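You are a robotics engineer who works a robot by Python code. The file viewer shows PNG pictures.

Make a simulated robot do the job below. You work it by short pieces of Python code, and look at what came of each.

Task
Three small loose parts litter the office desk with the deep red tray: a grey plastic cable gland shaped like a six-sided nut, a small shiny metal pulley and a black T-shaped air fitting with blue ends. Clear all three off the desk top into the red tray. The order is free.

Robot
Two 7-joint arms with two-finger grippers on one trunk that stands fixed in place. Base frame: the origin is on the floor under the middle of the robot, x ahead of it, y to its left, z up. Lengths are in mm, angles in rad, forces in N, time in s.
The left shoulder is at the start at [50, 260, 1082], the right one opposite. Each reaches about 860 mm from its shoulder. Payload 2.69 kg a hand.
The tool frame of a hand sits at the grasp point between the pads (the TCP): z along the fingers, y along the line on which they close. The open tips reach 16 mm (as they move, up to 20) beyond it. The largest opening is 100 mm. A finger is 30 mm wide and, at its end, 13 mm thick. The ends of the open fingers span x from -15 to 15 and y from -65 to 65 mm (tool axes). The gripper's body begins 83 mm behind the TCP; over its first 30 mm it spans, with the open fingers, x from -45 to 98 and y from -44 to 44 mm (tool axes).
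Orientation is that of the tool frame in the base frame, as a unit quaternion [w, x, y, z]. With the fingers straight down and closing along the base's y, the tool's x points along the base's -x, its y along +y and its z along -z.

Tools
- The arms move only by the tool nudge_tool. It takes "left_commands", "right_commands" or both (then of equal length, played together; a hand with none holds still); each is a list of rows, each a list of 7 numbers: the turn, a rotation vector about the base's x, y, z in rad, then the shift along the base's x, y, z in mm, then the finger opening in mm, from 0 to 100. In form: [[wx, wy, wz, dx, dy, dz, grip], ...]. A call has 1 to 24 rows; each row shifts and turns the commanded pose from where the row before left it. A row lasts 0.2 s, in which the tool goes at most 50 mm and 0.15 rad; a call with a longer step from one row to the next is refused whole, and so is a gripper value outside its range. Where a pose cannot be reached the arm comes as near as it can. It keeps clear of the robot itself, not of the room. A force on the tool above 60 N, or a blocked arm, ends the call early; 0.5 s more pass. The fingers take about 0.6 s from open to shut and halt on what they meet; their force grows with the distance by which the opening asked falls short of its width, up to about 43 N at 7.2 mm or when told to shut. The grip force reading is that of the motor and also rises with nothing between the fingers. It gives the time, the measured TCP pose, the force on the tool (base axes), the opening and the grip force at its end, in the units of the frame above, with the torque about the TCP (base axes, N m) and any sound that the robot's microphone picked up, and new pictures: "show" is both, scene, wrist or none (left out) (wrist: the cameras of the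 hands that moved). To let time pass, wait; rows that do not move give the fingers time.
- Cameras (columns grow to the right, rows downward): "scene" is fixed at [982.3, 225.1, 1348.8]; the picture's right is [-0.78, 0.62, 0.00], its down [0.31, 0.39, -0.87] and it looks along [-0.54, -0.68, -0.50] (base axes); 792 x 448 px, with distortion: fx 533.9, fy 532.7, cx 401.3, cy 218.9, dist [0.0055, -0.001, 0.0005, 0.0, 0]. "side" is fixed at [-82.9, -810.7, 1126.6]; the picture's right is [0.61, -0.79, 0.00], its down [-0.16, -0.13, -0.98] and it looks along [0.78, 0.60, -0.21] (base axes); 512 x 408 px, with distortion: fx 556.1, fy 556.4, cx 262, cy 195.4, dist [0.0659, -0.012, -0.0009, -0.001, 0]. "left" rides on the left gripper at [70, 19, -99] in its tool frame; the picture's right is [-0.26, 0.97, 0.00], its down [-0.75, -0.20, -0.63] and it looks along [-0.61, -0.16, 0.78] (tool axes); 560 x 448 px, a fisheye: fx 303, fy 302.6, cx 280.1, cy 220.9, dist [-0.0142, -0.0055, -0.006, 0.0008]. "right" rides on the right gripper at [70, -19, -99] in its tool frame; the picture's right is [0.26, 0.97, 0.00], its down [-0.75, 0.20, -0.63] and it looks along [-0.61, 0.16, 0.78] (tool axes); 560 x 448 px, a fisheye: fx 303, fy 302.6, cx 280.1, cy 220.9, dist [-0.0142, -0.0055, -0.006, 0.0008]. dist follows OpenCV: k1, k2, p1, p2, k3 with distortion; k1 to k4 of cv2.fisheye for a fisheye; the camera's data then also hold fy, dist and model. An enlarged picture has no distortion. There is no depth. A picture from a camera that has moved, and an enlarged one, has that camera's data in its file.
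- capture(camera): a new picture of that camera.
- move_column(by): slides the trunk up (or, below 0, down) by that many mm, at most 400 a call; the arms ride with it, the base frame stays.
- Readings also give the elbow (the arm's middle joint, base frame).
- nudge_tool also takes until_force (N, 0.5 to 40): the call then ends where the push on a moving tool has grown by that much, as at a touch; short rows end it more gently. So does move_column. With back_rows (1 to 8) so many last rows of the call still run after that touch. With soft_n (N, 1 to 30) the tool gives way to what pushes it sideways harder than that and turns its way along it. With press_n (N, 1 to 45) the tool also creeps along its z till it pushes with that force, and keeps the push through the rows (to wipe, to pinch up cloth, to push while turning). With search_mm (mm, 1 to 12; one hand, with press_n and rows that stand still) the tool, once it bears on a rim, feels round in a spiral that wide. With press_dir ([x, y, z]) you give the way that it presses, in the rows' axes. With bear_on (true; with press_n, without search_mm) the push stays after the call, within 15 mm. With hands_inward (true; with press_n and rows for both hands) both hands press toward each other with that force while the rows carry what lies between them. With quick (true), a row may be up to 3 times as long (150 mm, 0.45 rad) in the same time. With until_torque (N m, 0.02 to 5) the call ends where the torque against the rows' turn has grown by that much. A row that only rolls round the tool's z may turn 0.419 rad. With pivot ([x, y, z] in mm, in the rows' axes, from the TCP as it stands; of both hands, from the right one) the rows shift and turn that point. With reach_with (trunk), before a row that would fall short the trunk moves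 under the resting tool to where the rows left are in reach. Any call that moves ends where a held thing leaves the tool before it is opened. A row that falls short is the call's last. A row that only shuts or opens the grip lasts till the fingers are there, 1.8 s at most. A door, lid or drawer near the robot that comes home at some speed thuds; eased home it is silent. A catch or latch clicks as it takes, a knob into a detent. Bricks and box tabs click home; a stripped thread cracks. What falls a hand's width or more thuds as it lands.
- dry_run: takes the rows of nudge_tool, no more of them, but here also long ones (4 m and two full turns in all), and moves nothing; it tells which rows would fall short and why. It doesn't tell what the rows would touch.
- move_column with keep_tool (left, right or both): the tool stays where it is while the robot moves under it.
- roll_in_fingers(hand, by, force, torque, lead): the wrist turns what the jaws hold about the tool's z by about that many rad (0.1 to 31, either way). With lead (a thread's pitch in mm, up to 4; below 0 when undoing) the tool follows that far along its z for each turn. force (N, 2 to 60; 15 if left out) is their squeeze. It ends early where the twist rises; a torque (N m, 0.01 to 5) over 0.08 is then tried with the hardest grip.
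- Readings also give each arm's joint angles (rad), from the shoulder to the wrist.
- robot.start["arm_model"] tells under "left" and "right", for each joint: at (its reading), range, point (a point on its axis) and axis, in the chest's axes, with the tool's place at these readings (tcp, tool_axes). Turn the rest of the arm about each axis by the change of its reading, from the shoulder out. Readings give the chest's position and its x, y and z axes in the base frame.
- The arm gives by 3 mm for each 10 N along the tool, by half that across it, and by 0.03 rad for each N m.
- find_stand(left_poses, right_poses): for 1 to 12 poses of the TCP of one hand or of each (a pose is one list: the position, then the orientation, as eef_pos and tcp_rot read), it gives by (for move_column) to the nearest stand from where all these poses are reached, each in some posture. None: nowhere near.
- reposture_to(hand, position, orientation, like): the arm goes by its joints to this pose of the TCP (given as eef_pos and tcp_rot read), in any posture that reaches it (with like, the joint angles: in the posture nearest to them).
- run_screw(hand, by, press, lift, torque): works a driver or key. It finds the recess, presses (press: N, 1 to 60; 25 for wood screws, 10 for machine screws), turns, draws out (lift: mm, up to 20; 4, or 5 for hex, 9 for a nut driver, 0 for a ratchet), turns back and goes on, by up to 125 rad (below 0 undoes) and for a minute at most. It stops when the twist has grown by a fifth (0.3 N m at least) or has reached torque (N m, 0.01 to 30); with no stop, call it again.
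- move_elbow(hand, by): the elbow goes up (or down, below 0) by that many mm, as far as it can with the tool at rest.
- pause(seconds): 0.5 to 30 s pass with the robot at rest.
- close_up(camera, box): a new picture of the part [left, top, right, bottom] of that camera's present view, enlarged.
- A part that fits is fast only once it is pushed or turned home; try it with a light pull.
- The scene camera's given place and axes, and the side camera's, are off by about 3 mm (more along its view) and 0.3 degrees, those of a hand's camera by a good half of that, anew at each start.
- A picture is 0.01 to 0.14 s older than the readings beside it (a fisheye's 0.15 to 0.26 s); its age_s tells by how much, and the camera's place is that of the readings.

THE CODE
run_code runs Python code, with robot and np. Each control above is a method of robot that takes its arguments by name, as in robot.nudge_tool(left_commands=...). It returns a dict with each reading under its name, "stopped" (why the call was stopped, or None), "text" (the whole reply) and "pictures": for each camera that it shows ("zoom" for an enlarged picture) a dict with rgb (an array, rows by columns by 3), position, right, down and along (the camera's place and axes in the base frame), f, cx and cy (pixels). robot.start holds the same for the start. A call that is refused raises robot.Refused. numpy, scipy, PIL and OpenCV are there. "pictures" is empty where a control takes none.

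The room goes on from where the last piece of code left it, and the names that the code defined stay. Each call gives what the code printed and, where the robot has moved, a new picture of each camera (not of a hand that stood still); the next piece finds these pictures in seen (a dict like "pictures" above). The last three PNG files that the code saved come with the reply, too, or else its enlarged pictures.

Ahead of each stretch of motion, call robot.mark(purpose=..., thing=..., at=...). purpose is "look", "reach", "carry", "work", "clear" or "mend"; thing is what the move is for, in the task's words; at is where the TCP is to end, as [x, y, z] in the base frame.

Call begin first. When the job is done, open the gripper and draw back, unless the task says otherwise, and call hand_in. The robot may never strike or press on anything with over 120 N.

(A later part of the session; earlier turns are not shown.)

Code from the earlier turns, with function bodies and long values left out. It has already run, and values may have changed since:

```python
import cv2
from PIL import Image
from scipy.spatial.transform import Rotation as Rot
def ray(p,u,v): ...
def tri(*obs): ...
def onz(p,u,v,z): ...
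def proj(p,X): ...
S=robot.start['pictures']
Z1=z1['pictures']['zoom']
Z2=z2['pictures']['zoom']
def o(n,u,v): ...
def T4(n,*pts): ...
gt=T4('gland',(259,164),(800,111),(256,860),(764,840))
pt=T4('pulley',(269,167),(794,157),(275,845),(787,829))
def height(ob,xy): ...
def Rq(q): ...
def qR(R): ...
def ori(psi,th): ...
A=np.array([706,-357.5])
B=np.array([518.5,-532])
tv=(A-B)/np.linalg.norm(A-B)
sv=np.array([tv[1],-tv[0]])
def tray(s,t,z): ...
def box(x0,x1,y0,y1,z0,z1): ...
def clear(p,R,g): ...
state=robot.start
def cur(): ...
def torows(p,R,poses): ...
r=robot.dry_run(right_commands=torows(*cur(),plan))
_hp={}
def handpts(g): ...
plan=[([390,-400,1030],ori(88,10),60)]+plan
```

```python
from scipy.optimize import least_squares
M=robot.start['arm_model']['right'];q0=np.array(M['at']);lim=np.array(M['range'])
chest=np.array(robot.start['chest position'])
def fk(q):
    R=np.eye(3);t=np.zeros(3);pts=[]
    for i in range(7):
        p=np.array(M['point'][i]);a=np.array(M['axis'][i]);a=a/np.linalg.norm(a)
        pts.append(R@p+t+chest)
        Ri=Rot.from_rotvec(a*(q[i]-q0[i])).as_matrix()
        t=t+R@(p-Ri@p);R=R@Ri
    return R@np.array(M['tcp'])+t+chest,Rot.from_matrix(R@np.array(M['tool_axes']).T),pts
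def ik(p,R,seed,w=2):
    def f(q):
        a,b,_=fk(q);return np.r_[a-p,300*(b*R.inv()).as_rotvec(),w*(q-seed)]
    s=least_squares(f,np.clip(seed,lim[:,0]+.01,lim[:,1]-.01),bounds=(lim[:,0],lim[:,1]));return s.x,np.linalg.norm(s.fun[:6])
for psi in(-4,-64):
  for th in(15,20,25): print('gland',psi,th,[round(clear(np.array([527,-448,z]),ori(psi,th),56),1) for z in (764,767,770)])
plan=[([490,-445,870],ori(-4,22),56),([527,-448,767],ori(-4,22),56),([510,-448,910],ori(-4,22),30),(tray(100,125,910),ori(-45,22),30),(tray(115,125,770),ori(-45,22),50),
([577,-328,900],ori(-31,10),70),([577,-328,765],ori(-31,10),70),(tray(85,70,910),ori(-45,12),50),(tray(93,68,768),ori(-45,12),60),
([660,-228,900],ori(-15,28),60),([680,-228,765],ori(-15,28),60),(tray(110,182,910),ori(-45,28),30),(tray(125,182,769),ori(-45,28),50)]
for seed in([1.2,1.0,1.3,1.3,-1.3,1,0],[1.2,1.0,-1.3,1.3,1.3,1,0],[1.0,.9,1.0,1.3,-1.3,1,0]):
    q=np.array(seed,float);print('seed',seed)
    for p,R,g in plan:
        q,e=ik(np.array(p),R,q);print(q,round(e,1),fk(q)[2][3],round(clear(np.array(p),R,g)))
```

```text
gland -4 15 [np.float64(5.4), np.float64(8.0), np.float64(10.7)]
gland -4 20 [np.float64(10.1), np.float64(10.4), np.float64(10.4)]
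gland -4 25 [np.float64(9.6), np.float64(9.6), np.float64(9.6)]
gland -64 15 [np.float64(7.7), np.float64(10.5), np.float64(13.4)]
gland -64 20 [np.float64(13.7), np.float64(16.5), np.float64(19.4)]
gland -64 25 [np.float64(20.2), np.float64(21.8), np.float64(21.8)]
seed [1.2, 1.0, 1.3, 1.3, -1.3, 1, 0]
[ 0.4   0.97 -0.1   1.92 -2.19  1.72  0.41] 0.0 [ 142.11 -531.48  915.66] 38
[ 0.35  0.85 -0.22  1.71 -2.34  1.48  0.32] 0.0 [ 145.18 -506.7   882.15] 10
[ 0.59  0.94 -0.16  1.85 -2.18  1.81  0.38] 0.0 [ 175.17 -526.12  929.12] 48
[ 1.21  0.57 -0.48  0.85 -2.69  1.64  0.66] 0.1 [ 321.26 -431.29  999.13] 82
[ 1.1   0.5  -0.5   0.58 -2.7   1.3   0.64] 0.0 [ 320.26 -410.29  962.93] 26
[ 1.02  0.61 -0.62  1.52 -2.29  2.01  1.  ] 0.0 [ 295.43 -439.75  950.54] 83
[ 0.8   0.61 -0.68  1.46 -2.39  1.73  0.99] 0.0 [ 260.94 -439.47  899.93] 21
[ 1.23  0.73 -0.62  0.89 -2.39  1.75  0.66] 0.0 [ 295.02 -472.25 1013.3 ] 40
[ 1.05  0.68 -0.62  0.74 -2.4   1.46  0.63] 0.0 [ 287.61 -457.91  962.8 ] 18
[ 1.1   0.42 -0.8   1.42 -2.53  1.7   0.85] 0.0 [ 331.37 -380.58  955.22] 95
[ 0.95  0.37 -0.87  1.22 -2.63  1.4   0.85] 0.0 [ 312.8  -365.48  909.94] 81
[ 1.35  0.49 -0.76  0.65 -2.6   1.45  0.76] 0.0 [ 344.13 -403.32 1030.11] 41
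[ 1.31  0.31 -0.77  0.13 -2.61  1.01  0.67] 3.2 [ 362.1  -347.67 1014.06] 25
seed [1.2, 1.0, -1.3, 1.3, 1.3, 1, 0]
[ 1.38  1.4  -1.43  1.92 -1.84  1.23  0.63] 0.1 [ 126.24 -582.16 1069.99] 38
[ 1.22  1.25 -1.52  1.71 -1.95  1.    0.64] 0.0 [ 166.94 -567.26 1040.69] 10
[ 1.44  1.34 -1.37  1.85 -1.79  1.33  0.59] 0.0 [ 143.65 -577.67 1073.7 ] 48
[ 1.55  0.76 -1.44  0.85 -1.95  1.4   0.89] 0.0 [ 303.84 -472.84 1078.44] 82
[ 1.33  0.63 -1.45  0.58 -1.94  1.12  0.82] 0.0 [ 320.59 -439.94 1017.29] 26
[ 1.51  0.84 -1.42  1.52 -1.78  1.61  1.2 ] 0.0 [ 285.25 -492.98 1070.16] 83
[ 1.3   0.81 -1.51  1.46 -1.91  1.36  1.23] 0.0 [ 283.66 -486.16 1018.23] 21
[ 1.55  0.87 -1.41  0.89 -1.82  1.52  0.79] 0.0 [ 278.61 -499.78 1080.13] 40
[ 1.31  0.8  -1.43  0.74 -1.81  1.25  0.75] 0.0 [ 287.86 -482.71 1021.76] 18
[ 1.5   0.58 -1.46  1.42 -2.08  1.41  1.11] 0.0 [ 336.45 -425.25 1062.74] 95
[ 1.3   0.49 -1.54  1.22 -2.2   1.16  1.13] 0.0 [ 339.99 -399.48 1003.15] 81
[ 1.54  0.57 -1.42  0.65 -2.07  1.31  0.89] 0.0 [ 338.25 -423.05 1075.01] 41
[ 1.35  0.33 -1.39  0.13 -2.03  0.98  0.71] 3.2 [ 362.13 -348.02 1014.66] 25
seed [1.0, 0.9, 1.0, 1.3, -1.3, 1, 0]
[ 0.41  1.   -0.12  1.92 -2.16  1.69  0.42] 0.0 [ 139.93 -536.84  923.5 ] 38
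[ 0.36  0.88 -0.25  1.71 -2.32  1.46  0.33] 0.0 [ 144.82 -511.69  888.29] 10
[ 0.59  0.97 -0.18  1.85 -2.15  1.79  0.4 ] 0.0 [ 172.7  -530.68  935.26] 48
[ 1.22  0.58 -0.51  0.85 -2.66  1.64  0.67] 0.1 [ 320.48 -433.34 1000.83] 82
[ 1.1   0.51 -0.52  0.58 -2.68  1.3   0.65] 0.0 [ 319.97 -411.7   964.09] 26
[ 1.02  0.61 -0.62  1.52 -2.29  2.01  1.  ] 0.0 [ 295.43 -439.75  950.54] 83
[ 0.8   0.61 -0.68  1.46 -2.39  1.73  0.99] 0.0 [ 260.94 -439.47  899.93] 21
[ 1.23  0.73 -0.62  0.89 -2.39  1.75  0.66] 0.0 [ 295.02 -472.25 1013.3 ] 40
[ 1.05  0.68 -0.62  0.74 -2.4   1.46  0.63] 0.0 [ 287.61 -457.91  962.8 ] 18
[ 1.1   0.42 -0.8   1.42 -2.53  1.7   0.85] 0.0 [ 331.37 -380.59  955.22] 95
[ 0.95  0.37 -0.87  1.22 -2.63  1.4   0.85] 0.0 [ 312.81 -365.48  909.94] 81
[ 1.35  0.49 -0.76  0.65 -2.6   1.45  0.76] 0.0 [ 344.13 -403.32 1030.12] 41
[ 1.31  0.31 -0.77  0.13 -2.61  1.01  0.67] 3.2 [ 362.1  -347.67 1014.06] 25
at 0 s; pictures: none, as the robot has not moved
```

```python
G=np.array([527.7,-447.8,761.]);RG=ori(-64,22);zG=RG.apply([0,0,1])
pre=G-180*zG;print(pre)
for seed in([1.3,1.3,-1.2,1.9,-1.8,1.4,1.6],[1.0,1.3,-0.8,1.9,-1.8,1.4,1.6]):
    qg,e=ik(pre,RG,np.array(seed));print(qg,e)
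    for s in np.linspace(0,1,9):
        p,R,pts=fk(q0+(qg-q0)*s);print(round(s,2),p,R.apply([0,0,1]),pts[3],pts[5])
    print(ik(G,RG,qg))
```

```text
[ 498.14 -387.2   927.89]
[ 1.45  1.04 -1.31  1.86 -1.96  1.86  1.85] 0.012865764947165431
0.0 [ 281.2 -345.7 1170.5] [-0.  0. -1.] [  50.4 -537.3 1262.4] [ 281.3 -345.7 1375.5]
0.12 [ 296.58 -403.24 1145.72] [ 0.05  0.05 -1.  ] [  33.02 -560.61 1219.27] [ 285.51 -412.55 1350.2 ]
0.25 [ 312.35 -446.65 1107.75] [ 0.08  0.08 -0.99] [  30.27 -577.6  1173.13] [ 295.94 -463.1  1311.43]
0.38 [ 332.91 -471.38 1061.99] [ 0.08  0.1  -0.99] [  42.3  -587.69 1128.77] [ 316.09 -491.69 1265.29]
0.5 [ 359.83 -476.64 1015.59] [ 0.07  0.09 -0.99] [  67.74 -590.6  1090.83] [ 345.75 -495.53 1219.23]
0.62 [ 392.03 -465.22  975.18] [ 0.05  0.05 -1.  ] [ 103.78 -586.34 1063.28] [ 381.11 -475.15 1179.65]
0.75 [ 427.15 -442.42  945.52] [ 0.05 -0.04 -1.  ] [ 146.55 -575.22 1048.96] [ 416.22 -434.26 1150.06]
0.88 [ 462.96 -414.51  929.28] [ 0.09 -0.17 -0.98] [ 191.56 -557.8  1049.32] [ 445.22 -379.21 1130.44]
1.0 [ 498.14 -387.2   927.89] [ 0.16 -0.34 -0.93] [ 234.21 -534.84 1064.34] [ 464.38 -318.12 1117.92]
(array([ 1.19,  1.04, -1.44,  1.62, -2.16,  1.44,  1.76]), np.float64(0.010231995412519842))
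[ 1.23  0.99 -1.03  1.86 -2.07  1.98  1.79] 0.017184235169833206
0.0 [ 281.2 -345.7 1170.5] [-0.  0. -1.] [  50.4 -537.3 1262.4] [ 281.3 -345.7 1375.5]
0.12 [ 297.42 -403.65 1146.41] [ 0.05  0.03 -1.  ] [  36.76 -561.2  1218.41] [ 286.36 -409.77 1351.02]
0.25 [ 313.37 -448.59 1109.8 ] [ 0.08  0.05 -1.  ] [  35.93 -578.34 1171.6 ] [ 297.18 -458.7  1313.91]
0.38 [ 333.16 -476.26 1065.45] [ 0.08  0.06 -1.  ] [  48.17 -588.19 1125.89] [ 316.67 -487.63 1269.46]
0.5 [ 358.76 -485.34 1019.74] [ 0.07  0.04 -1.  ] [  72.51 -590.43 1085.11] [ 344.83 -493.77 1224.1 ]
0.62 [ 389.94 -477.27  979.02] [ 0.05 -0.   -1.  ] [ 106.94 -585.04 1052.66] [ 378.82 -476.76 1183.72]
0.75 [ 425.02 -455.44  948.27] [ 0.05 -0.08 -1.  ] [ 148.5  -572.26 1031.17] [ 413.66 -438.68 1152.27]
0.88 [ 461.8  -424.1   930.71] [ 0.09 -0.2  -0.98] [ 193.68 -552.58 1022.26] [ 443.74 -383.82 1130.9 ]
1.0 [ 498.14 -387.2   927.89] [ 0.16 -0.34 -0.93] [ 238.68 -526.69 1026.42] [ 464.38 -318.12 1117.92]
(array([ 0.98,  1.01, -1.15,  1.62, -2.26,  1.54,  1.7 ]), np.float64(0.010551721261961862))
at 0 s; pictures: none, as the robot has not moved
```

```python
qg,e=ik(pre,RG,np.array([1.3,1.3,-1.2,1.9,-1.8,1.4,1.6]))
robot.mark(purpose='reach',thing='grey plastic cable gland',at=[527.7,-447.8,767])
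state=robot.reposture_to(hand='right',position=[float(a) for a in pre+[0,0,5]],orientation=[float(a) for a in qR(RG)],like=[float(a) for a in qg])
print(state['text'])
```

```text
time_s: 5.2
left_eef_pos: [443.0, -40.0, 1096.4]
left_tcp_rot: [0.0, 0.0, 1.0, 0.001]
left_contact_force: [0.3, 0.3, 0.3]
left_wrist_torque: [0.04, 0.0, 0.0]
left_gripper_width: 99.8
left_grasp_force: 0.0
left_joint angles: [1.946, 0.035, -1.374, 1.293, -1.253, 1.862, -1.796]
left_elbow: [355.9, 249.7, 1204.7]
right_eef_pos: [498.8, -386.7, 932.3]
right_tcp_rot: [0.102, 0.832, -0.521, 0.162]
right_contact_force: [-0.4, 0.5, -1.0]
right_wrist_torque: [-0.02, 0.03, -0.01]
right_gripper_width: 100.4
right_grasp_force: 0.1
right_joint angles: [1.522, 1.038, -1.379, 1.857, -1.925, 1.848, 1.857]
right_elbow: [233.3, -531.3, 1075.5]
trunk travel left (down, up): [-140.0, 183.0]
chest position: [-1.0, 0.1, 1080.3]
chest axes: [[1.0, 0.0, 0.0], [0.0, 1.0, 0.0], [0.0, 0.0, 1.0]]
at 5 s; pictures: scene, right, side
```

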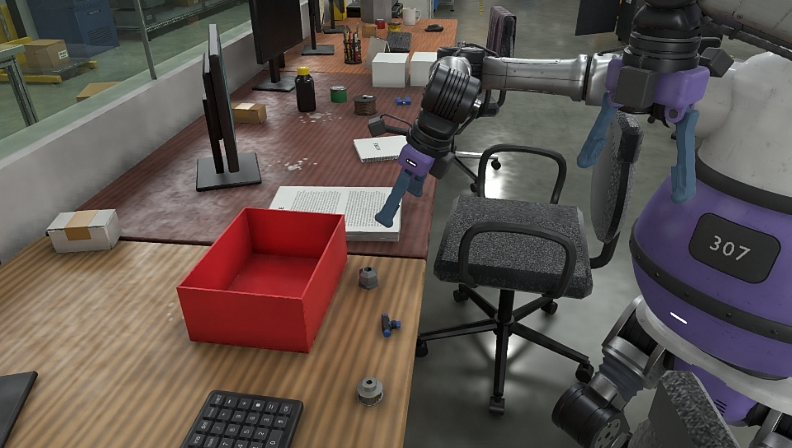

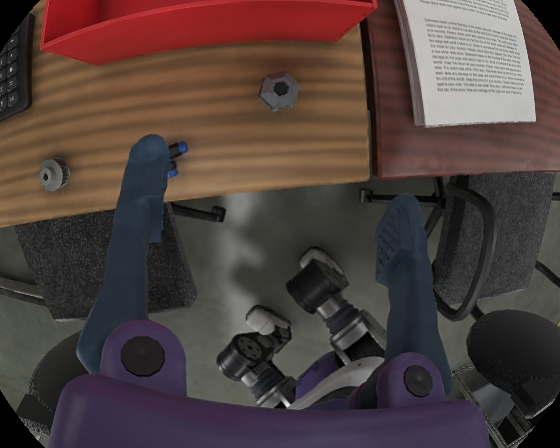

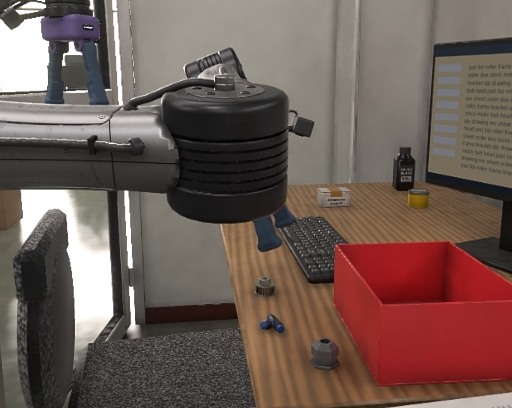

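```python
def zoomat(c,X,h=30,H=130,k=2):
    base=robot.capture(camera=c)['pictures'][c]
    u,v=proj(base,X)[0];Hh,W=base['rgb'].shape[:2]
    z=robot.close_up(camera=c,box=[max(0,int(u-h)),max(0,int(v-h)),min(W,int(u+h)),min(Hh,int(v+h))])['pictures']['zoom']
    uu,vv=proj(z,X)[0];x0=int(uu)-H;y0=int(vv)-H
    im=np.array(Image.fromarray(z['rgb']).crop((x0,y0,x0+2*H,y0+2*H)).resize((2*k*H,2*k*H),Image.BICUBIC))
    p=dict(z);p['rgb']=im;p['f']=z['f']*k;p['cx']=(z['cx']-x0+0.5)*k-0.5;p['cy']=(z['cy']-y0+.5)*k-.5
    return p
def marks(p,Xs):
    im=p['rgb'].copy()
    for u,v in proj(p,Xs): cv2.drawMarker(im,(int(round(u)),int(round(v))),(0,255,0),cv2.MARKER_CROSS,9,1)
    return im
w1=zoomat('right',gt[0],35,260,1);w2=zoomat('right',pt[0],35,260,1)
Image.fromarray(np.hstack([marks(w1,[gt[0]]),marks(w2,[pt[0]])])).save('a.png')
p,R=cur()
w3=zoomat('scene',p+R.apply([20,0,-50]),65,220,2)
Image.fromarray(marks(w3,p+R.apply([[0,0,0],[0,0,20],[-45,0,-83],[-45,0,-113],[98,0,-83],[98,0,-113]]))).save('b.png')
```

```text
at 5 s; pictures: a.png, b.png
```

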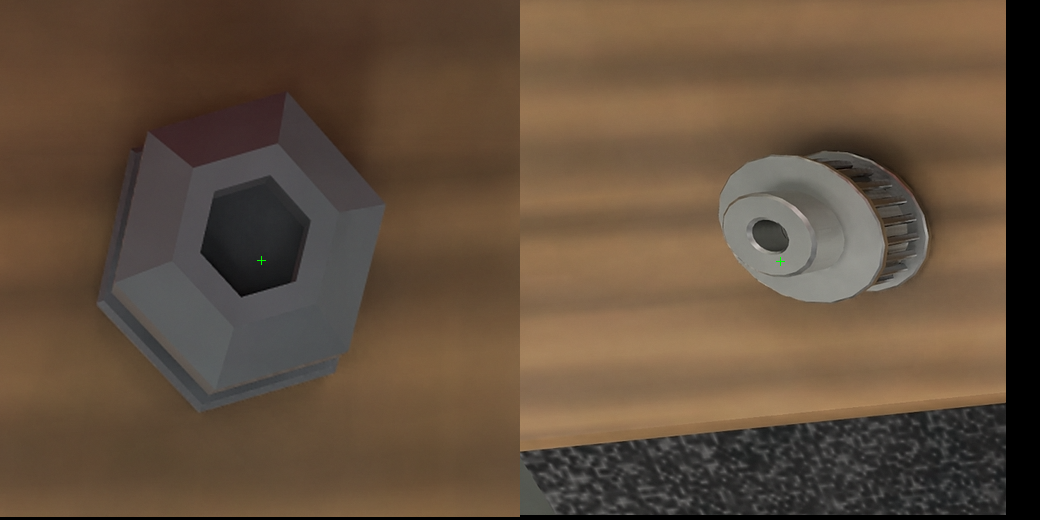

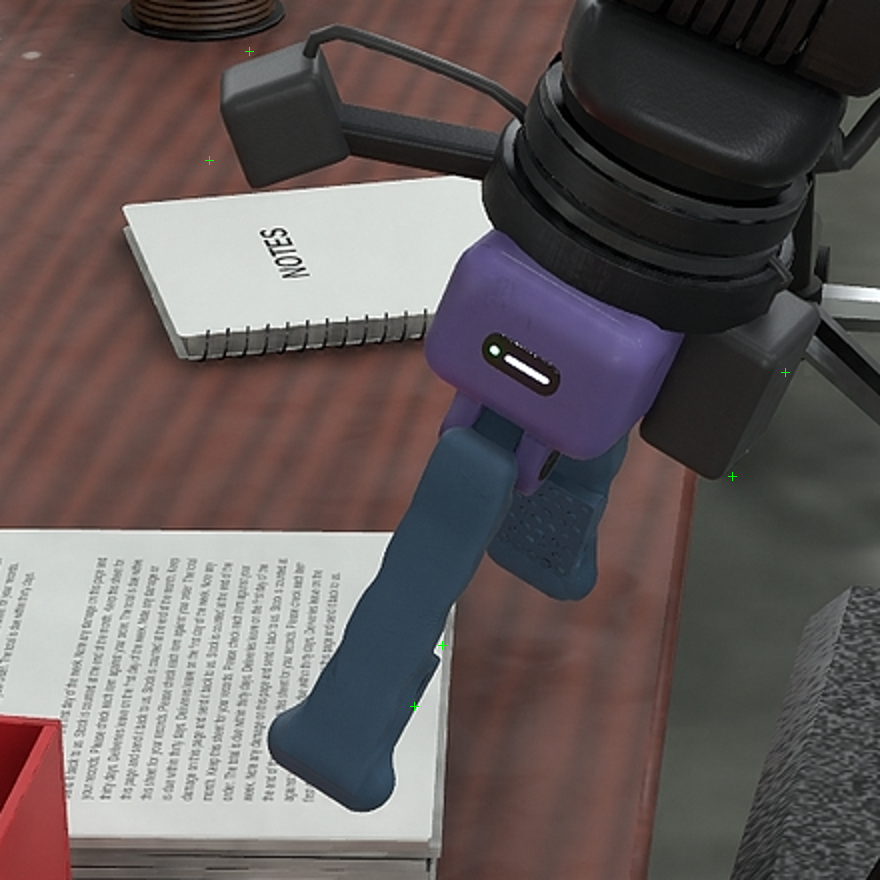

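```python
print(onz(w1,256,236,776.5),onz(w2,248,236,771))
print(tri((w1,256,236),o('gland',259,164),o('gland',800,111),o('gland',256,860)))
print(tri((w2,248,236),o('pulley',269,167),o('pulley',794,157),o('pulley',275,845)))
P=np.array([onz(w1,*a,767) for a in [(288,92),(385,206),(349,349),(213,391),(112,288),(148,132)]]);c=P.mean(0);d=P-c;print(c,np.degrees(np.arctan2(d[:,1],d[:,0]))%60,np.linalg.norm(d,axis=1))
from scipy.interpolate import BSpline
def path(p0,R0,g0,via,R1,g1,vmax=34,wmax=.11,rs=(0,1),gs=(0,1)):
    """smooth path (quadratic B-spline on the via points), eased at both ends"""
    P=np.array([p0]+list(via),float);k=min(2,len(P)-1)
    kn=np.r_[[0]*k,np.linspace(0,1,len(P)-k+1),[1]*k];X=BSpline(kn,P,k)(np.linspace(0,1,600))
    L=np.r_[0,np.cumsum(np.linalg.norm(np.diff(X,axis=0),axis=1))];rv=(R1*R0.inv()).as_rotvec()
    for n in range(3,25):
        i=np.arange(n)+.5;v=np.minimum(1,np.minimum(i/2.2,(n-i)/3.2));s=np.cumsum(v)/v.sum()
        fr=np.clip((s-rs[0])/(rs[1]-rs[0]),0,1)
        if np.diff(np.r_[0,s]).max()*L[-1]<=vmax and np.diff(np.r_[0,fr]).max()*np.linalg.norm(rv)<=wmax: break
    fg=np.clip((s-gs[0])/(gs[1]-gs[0]),0,1)
    return [(np.array([np.interp(a*L[-1],L,X[:,j]) for j in range(3)]),Rot.from_rotvec(rv*f)*R0,round(g0+(g1-g0)*h)) for a,f,h in zip(s,fr,fg)]
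Gc=np.array([528.5,-449.5,761]);Gp=Gc-4*zG
p,R=cur()
pa=path(p,R,100,[Gp],RG,56,gs=(0,.6))
print(len(pa),[round(clear(*a)) for a in pa])
RGp=ori(-47,22);Gt=tray(118,130,Gp[2]+5)
pb=path(Gp,RG,30,[Gp+[-25,35,145],tray(110,130,915),Gt+[0,0,12]],RGp,30,rs=(.2,.75))
print(len(pb),[round(clear(*a)) for a in pb])
print(robot.dry_run(right_commands=torows(p,R,[pa[-1]]+pb[::2]+[(Gt,RGp,30)]))['text'])
```

```text
[ 530.07 -449.58  776.5 ] [ 685.29 -232.47  771.  ]
(array([ 528.24, -448.63,  776.62]), [np.float64(2.0), np.float64(2.3), np.float64(1.4), np.float64(1.3)])
(array([ 682.4 , -229.5 ,  770.94]), [np.float64(4.1), np.float64(2.8), np.float64(0.5), np.float64(2.2)])
[ 530.11 -449.8   767.  ] [54.33 54.96 56.41 54.4  56.35 54.82] [19.17 18.98 18.83 19.09 19.41 19.  ]
9 [98, 83, 66, 55, 46, 36, 28, 21, 17]
15 [24, 29, 34, 33, 30, 36, 34, 36, 52, 70, 68, 48, 39, 35, 34]
every row is in reach
at 5 s; pictures: scene, side
```

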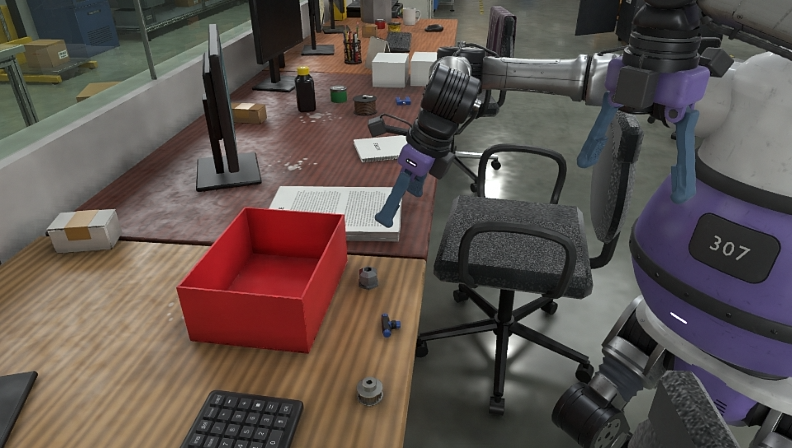

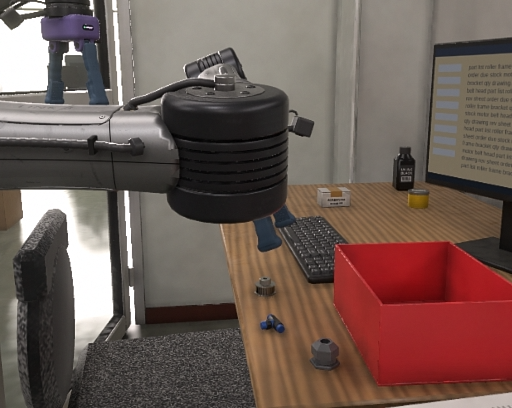

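```python
cmd=list(cur())
def brief():
    print('stopped',state['stopped'],'t',state['time_s'],*[f"{k[6:]}={state[k]}" for k in state if k.startswith('right_')],sep=' | ')
def go(poses,**kw):
    global state,cmd
    state=robot.nudge_tool(right_commands=torows(cmd[0],cmd[1],poses),**kw)
    cmd=[np.array(poses[-1][0],float),poses[-1][1]] if not state['stopped'] else list(cur())
    brief()
cmd=[pre+[0,0,5],RG]
Gp=Gc-9*zG;print(Gp)
robot.mark(purpose='reach',thing='grey plastic cable gland',at=Gp.tolist())
go(path(*cmd,100,[Gp],RG,56,gs=(0,.6)))
w=zoomat('scene',Gp,45,220,1);w_=zoomat('side',Gp,55,220,1)
Image.fromarray(np.hstack([w['rgb'],w_['rgb']])).save('a.png')
```

```text
[ 527.02 -446.47  769.34]
stopped | None | t | 7.3 | eef_pos=[524.6, -446.1, 769.0] | tcp_rot=[0.101, 0.832, -0.521, 0.161] | contact_force=[0.4, -0.2, -0.6] | wrist_torque=[0.04, 0.0, -0.01] | gripper_width=56.4 | grasp_force=0.1 | joint angles=[1.246, 1.054, -1.501, 1.637, -2.126, 1.436, 1.78] | elbow=[220.7, -537.9, 1025.5]
at 7 s; pictures: scene, right, side, a.png
```

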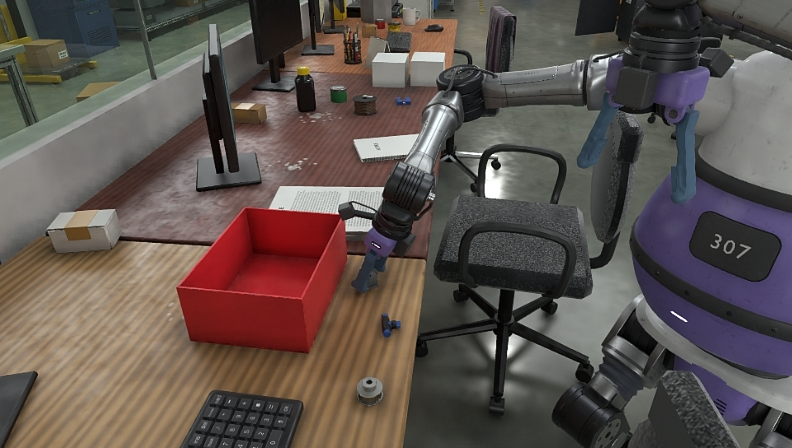

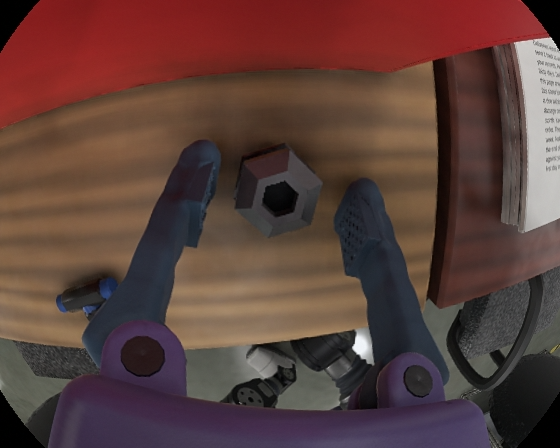

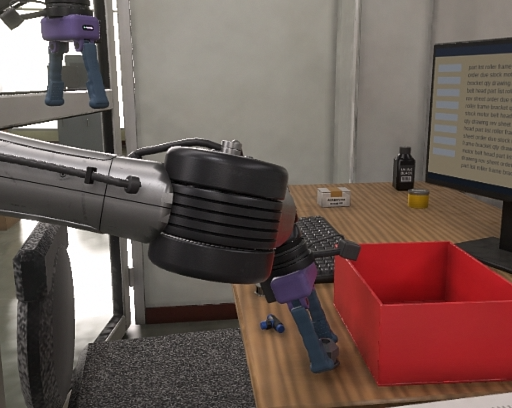

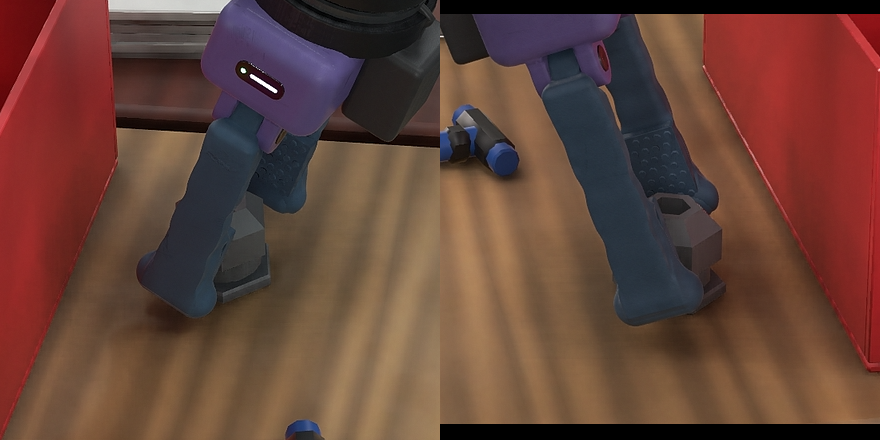

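```python
print(onz(seen['right'],280,200,776.5))
go([(cmd[0],cmd[1],27)])
```

```text
[ 528.14 -449.24  776.5 ]
stopped | None | t | 8.3 | eef_pos=[526.0, -447.2, 768.4] | tcp_rot=[0.101, 0.832, -0.521, 0.161] | contact_force=[1.1, -0.3, -0.3] | mean force=[0.06, -0.07, -0.13] | wrist_torque=[-0.01, 0.01, 0.01] | gripper_width=33.0 | grasp_force=24.7 | joint angles=[1.246, 1.054, -1.501, 1.635, -2.126, 1.435, 1.778] | elbow=[220.7, -537.9, 1025.5]
at 8 s; pictures: scene, right, side
```

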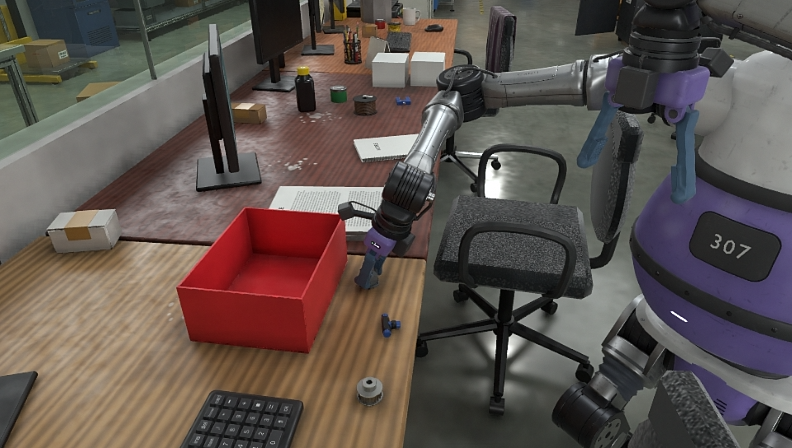

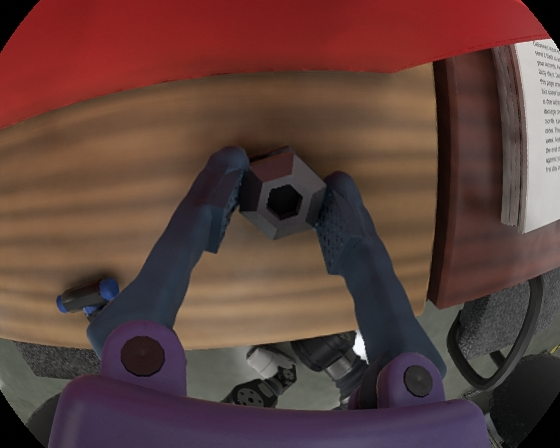

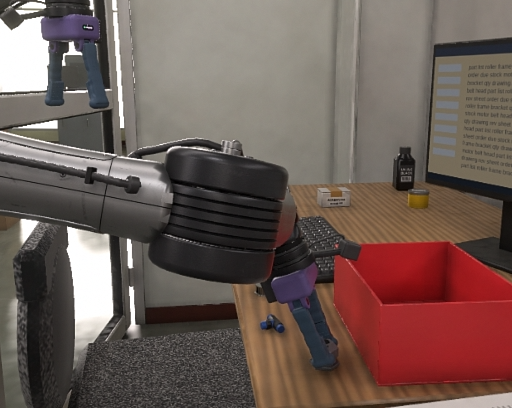

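```python
Gt=tray(138,75,Gp[2]+3)
pb=path(*cmd,27,[Gp+[-25,35,150],tray(125,78,920),Gt+[0,0,9]],RGp,27,rs=(.2,.75))
cl=[round(clear(*a)) for a in pb];print(cl)
dr=robot.dry_run(right_commands=torows(*cmd,pb+[(Gt-[0,0,4],RGp,27)]))['text'];print(dr)
if min(cl)>=18 and 'every row' in dr:
    robot.mark(purpose='carry',thing='grey plastic cable gland',at=Gt.tolist())
    go(pb)
```

```text
[26, 31, 35, 34, 36, 42, 41, 47, 40, 30, 28, 28, 27, 27, 27]
every row is in reach
stopped | None | t | 11.7 | eef_pos=[667.0, -580.9, 779.2] | tcp_rot=[0.075, 0.901, -0.391, 0.174] | contact_force=[-0.6, 0.7, 0.5] | wrist_torque=[-0.01, 0.0, 0.0] | gripper_width=33.0 | grasp_force=25.4 | joint angles=[1.307, 0.712, -1.353, 0.581, -1.976, 1.14, 0.754] | elbow=[305.4, -459.9, 1017.7]
at 12 s; pictures: scene, right, side
```

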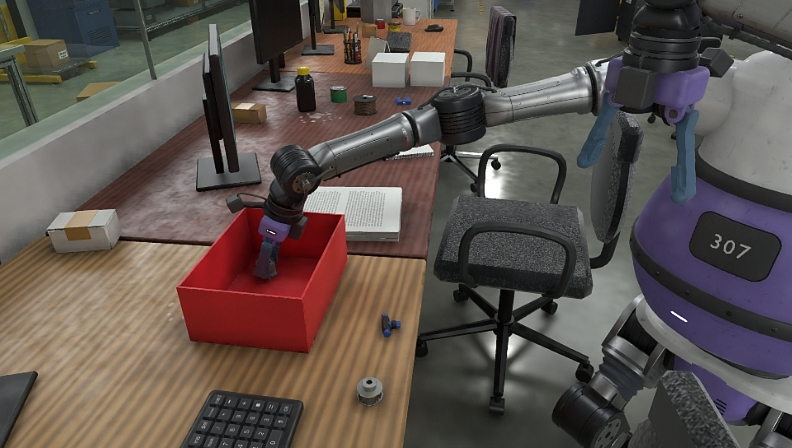

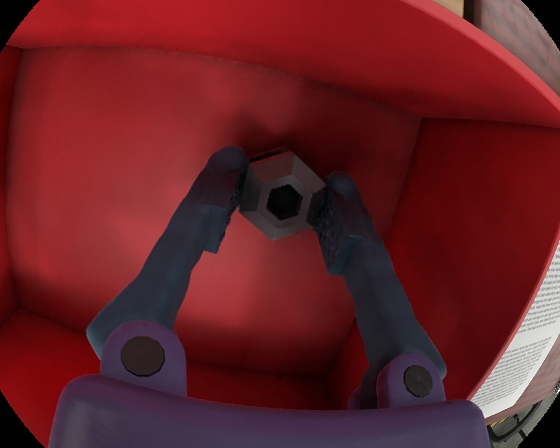

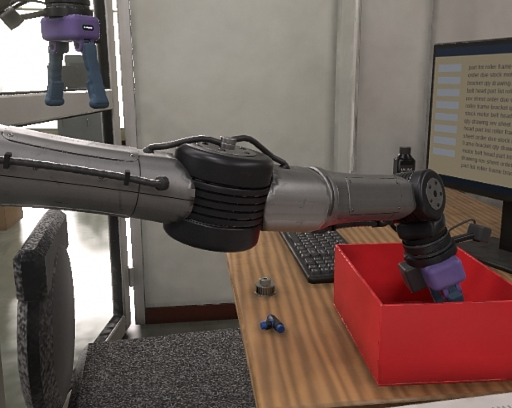

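```python
print(cmd[0])
go([(cmd[0]-[0,0,2*i],cmd[1],27) for i in range(1,7)],until_force=2.5)
print(state['text'][:300])
```

```text
[ 667.42 -581.92  781.34]
stopped | stopped in row 6 (right hand): the force on the tool changed by as much as was asked; the commanded pose now lies on the row's line, as far along as the tool got | t | 13.5 | eef_pos=[667.0, -581.8, 773.6] | tcp_rot=[0.075, 0.901, -0.391, 0.174] | contact_force=[-0.4, -0.1, 1.1] | wrist_torque=[-0.03, -0.03, 0.02] | gripper_width=33.0 | grasp_force=25.0 | joint angles=[1.297, 0.702, -1.351, 0.559, -1.974, 1.124, 0.745] | elbow=[305.3, -457.3, 1014.4]
time_s: 13.5
left_eef_pos: [443.0, -39.9, 1096.3]
left_tcp_rot: [0.0, 0.0, 1.0, 0.001]
left_contact_force: [-0.1, -0.1, 0.9]
left_wrist_torque: [0.0, -0.01, -0.01]
left_gripper_width: 99.8
left_grasp_force: 0.1
left_joint angles: [1.941, 0.037, -1.375, 1.3, -1.257, 1.857, -1.794]
left_elbow: [356.1,
at 13 s; pictures: scene, right, side
```

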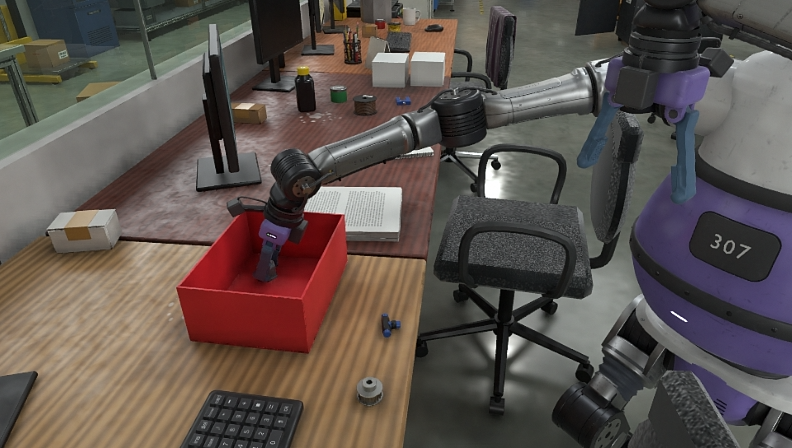

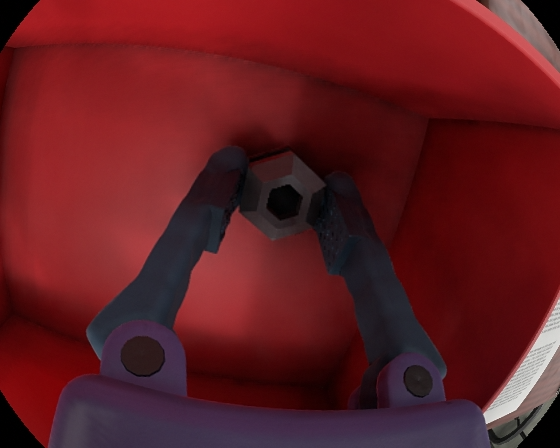

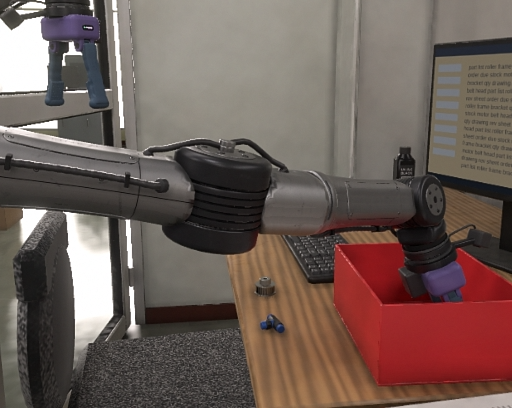

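```python
RT=ori(-31.5,9);zT=RT.apply([0,0,1]);Tc=np.array([577.4,-329.3,750]);Tp=Tc-16*zT;Tpre=Tp-35*zT
up=tray(120,80,930)
pc=path(*cmd,52,[up,Tp-165*zT,Tpre],RT,68,rs=(.25,.75),gs=(.3,.7),vmax=38)
cl=[round(clear(*a)) for a in pc];print(cl)
dr=robot.dry_run(right_commands=torows(*cmd,pc+[(Tp,RT,68)]))['text'];print(dr)
if min(cl)>=18 and 'every row' in dr:
    robot.mark(purpose='clear',thing='grey plastic cable gland',at=cmd[0].tolist())
    go([(cmd[0],cmd[1],52)])
    robot.mark(purpose='reach',thing='black T-shaped air fitting',at=Tp.tolist())
    go(pc)
    w=zoomat('right',Tc,70,270,1);Image.fromarray(marks(w,[Tc])).save('a.png')
```

```text
[27, 28, 32, 38, 51, 55, 50, 55, 59, 66, 77, 87, 71, 55, 50]
every row is in reach
stopped | None | t | 14.0 | eef_pos=[667.0, -581.7, 773.6] | tcp_rot=[0.075, 0.901, -0.391, 0.174] | contact_force=[0.5, 0.5, 0.7] | mean force=[-0.13, -0.08, 0.06] | wrist_torque=[-0.02, -0.01, 0.02] | gripper_width=51.2 | grasp_force=0.0 | joint angles=[1.297, 0.702, -1.351, 0.559, -1.974, 1.124, 0.745] | elbow=[305.3, -457.3, 1014.4]
stopped | None | t | 17.5 | eef_pos=[570.3, -325.0, 798.6] | tcp_rot=[0.021, 0.959, -0.272, 0.077] | contact_force=[-0.8, -0.9, -0.4] | wrist_torque=[0.0, 0.0, 0.01] | gripper_width=68.5 | grasp_force=0.0 | joint angles=[1.283, 0.827, -1.384, 1.506, -1.911, 1.475, 1.227] | elbow=[279.2, -488.3, 1017.4]
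at 17 s; pictures: scene, right, side, a.png
```

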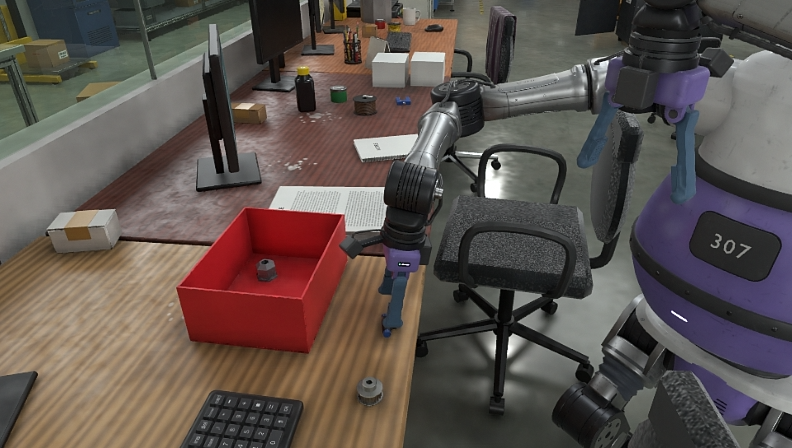

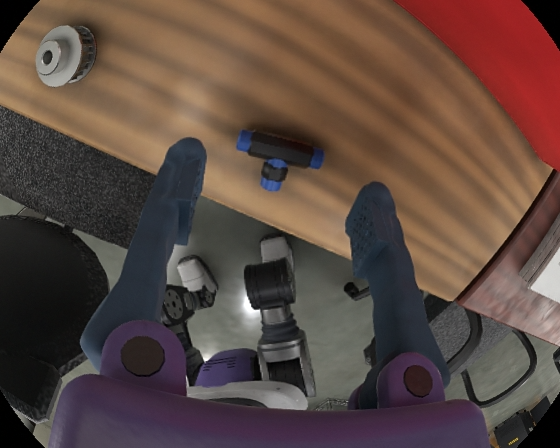

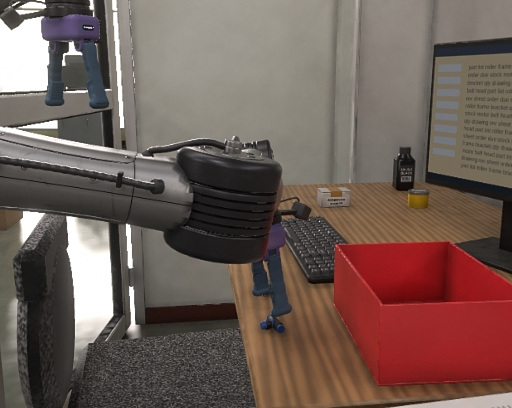

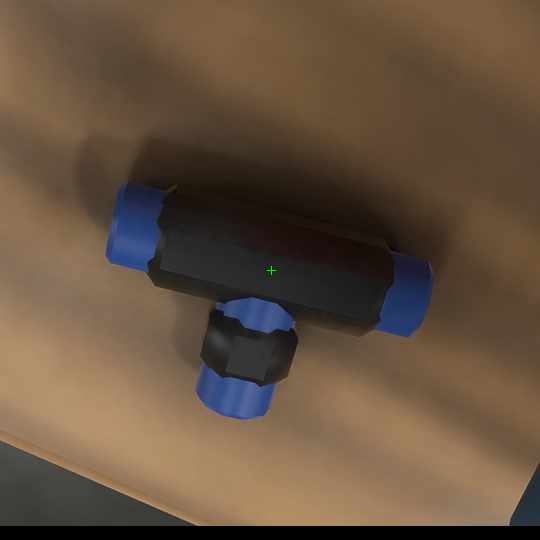

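```python
a=onz(w,112,221,750);b=onz(w,428,298,750);print(a,b,(a+b)/2,np.linalg.norm(a-b),np.degrees(np.arctan2(*(a-b)[1::-1])))
print('pulley',onz(seen['right'],47,58,771), 'cmd',cmd[0],Tp)
Tp=(a+b)/2-16.5*zT
robot.mark(purpose='reach',thing='black T-shaped air fitting',at=Tp.tolist())
go(path(*cmd,68,[Tp],RT,68,vmax=12))
w=zoomat('scene',Tp,45,220,1);w_=zoomat('side',Tp,45,220,1)
Image.fromarray(np.hstack([w['rgb'],w_['rgb']])).save('a.png')
```

```text
[ 590.99 -309.86  750.  ] [ 566.26 -350.42  750.  ] [ 578.62 -330.14  750.  ] 47.50292351302363 58.62546541364709
pulley [ 678.98 -233.06  771.  ] cmd [ 570.6  -325.13  800.37] [ 575.27 -327.99  765.8 ]
stopped | None | t | 18.9 | eef_pos=[574.9, -328.8, 765.9] | tcp_rot=[0.021, 0.959, -0.272, 0.077] | contact_force=[1.2, 0.5, -0.6] | wrist_torque=[-0.01, 0.03, 0.0] | gripper_width=68.5 | grasp_force=0.1 | joint angles=[1.232, 0.805, -1.4, 1.445, -1.941, 1.407, 1.204] | elbow=[278.6, -484.3, 1004.1]
at 19 s; pictures: scene, right, side, a.png
```

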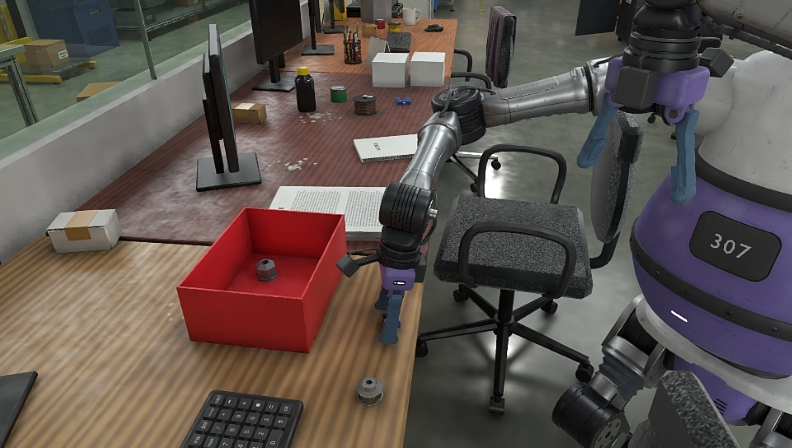

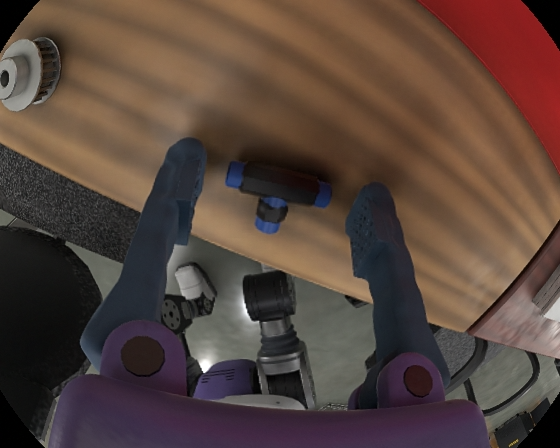

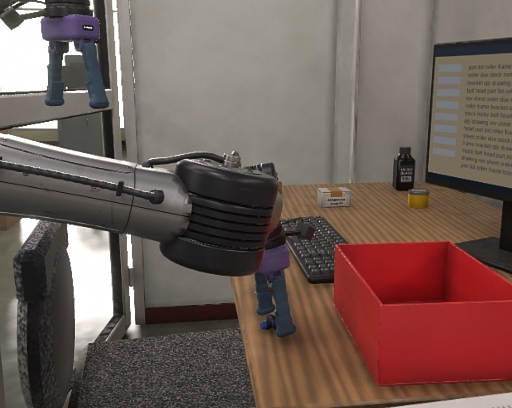

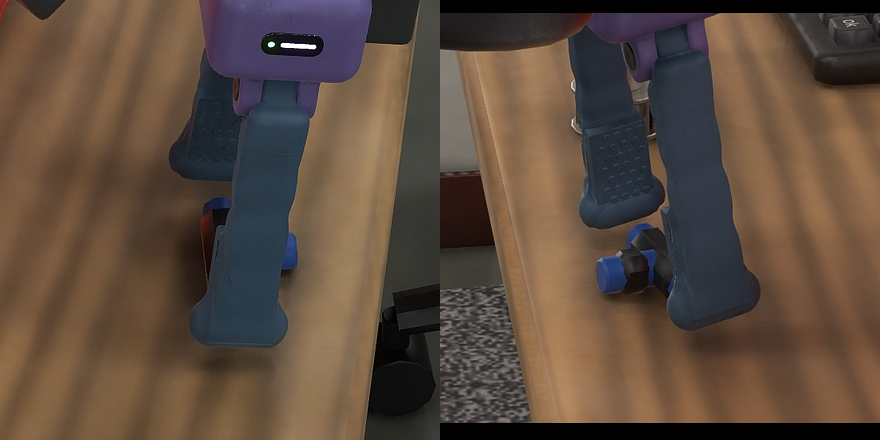

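```python
p,R=cur()
w_=zoomat('side',p+[0,0,-10],26,200,2);w=zoomat('scene',p+[0,0,-10],26,200,2)
Image.fromarray(marks(w_,p+R.apply([[0,34,0],[0,34,10],[0,34,15],[0,34,20]]))).save('a.png')
Image.fromarray(marks(w,p+R.apply([[0,-34,0],[0,-34,10],[0,-34,15],[0,-34,20]]))).save('b.png')
print('T end A by side',height(o('T',928,350),b[:2]),'T end B by scene',height(o('T',232,432),a[:2]))
```

```text
T end A by side [ 565.46 -349.3   749.12] T end B by scene [ 588.41 -307.96  751.35]
at 19 s; pictures: a.png, b.png
```

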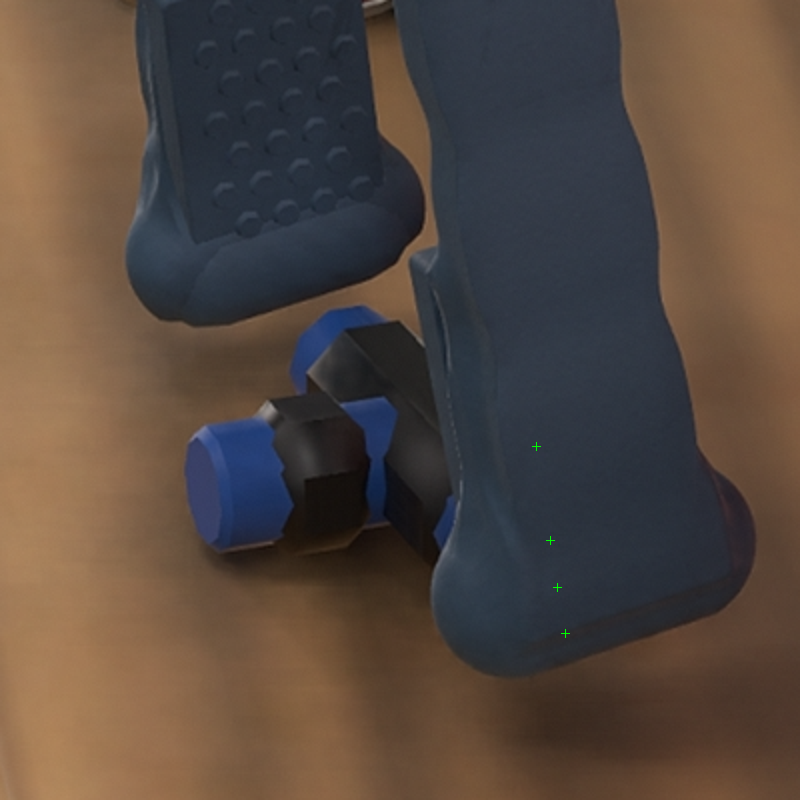

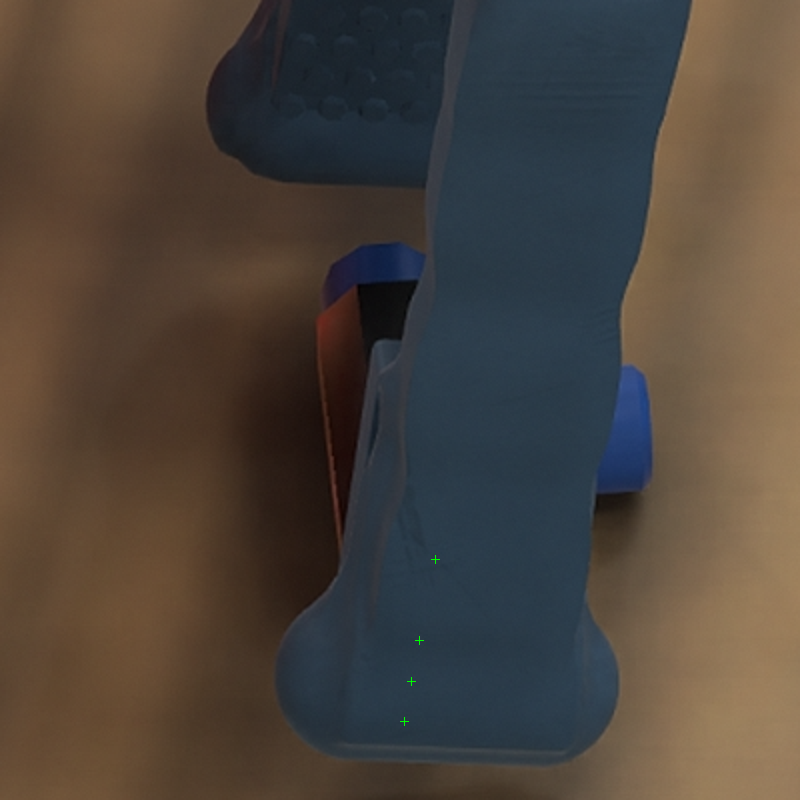

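```python
Tp=Tp-[0,0,2.8]
robot.mark(purpose='reach',thing='black T-shaped air fitting',at=Tp.tolist())
go([(Tp,RT,62),(Tp,RT,41)])
w_=zoomat('side',Tp+[0,0,-10],26,200,2);Image.fromarray(w_['rgb']).save('a.png')
```

```text
stopped | None | t | 19.6 | eef_pos=[577.4, -328.1, 764.1] | tcp_rot=[0.021, 0.959, -0.272, 0.077] | contact_force=[0.5, -0.4, -0.4] | wrist_torque=[-0.02, -0.02, 0.03] | gripper_width=40.2 | grasp_force=0.1 | joint angles=[1.229, 0.803, -1.401, 1.442, -1.943, 1.403, 1.203] | elbow=[282.3, -484.1, 1004.6]
at 20 s; pictures: scene, right, side, a.png
```

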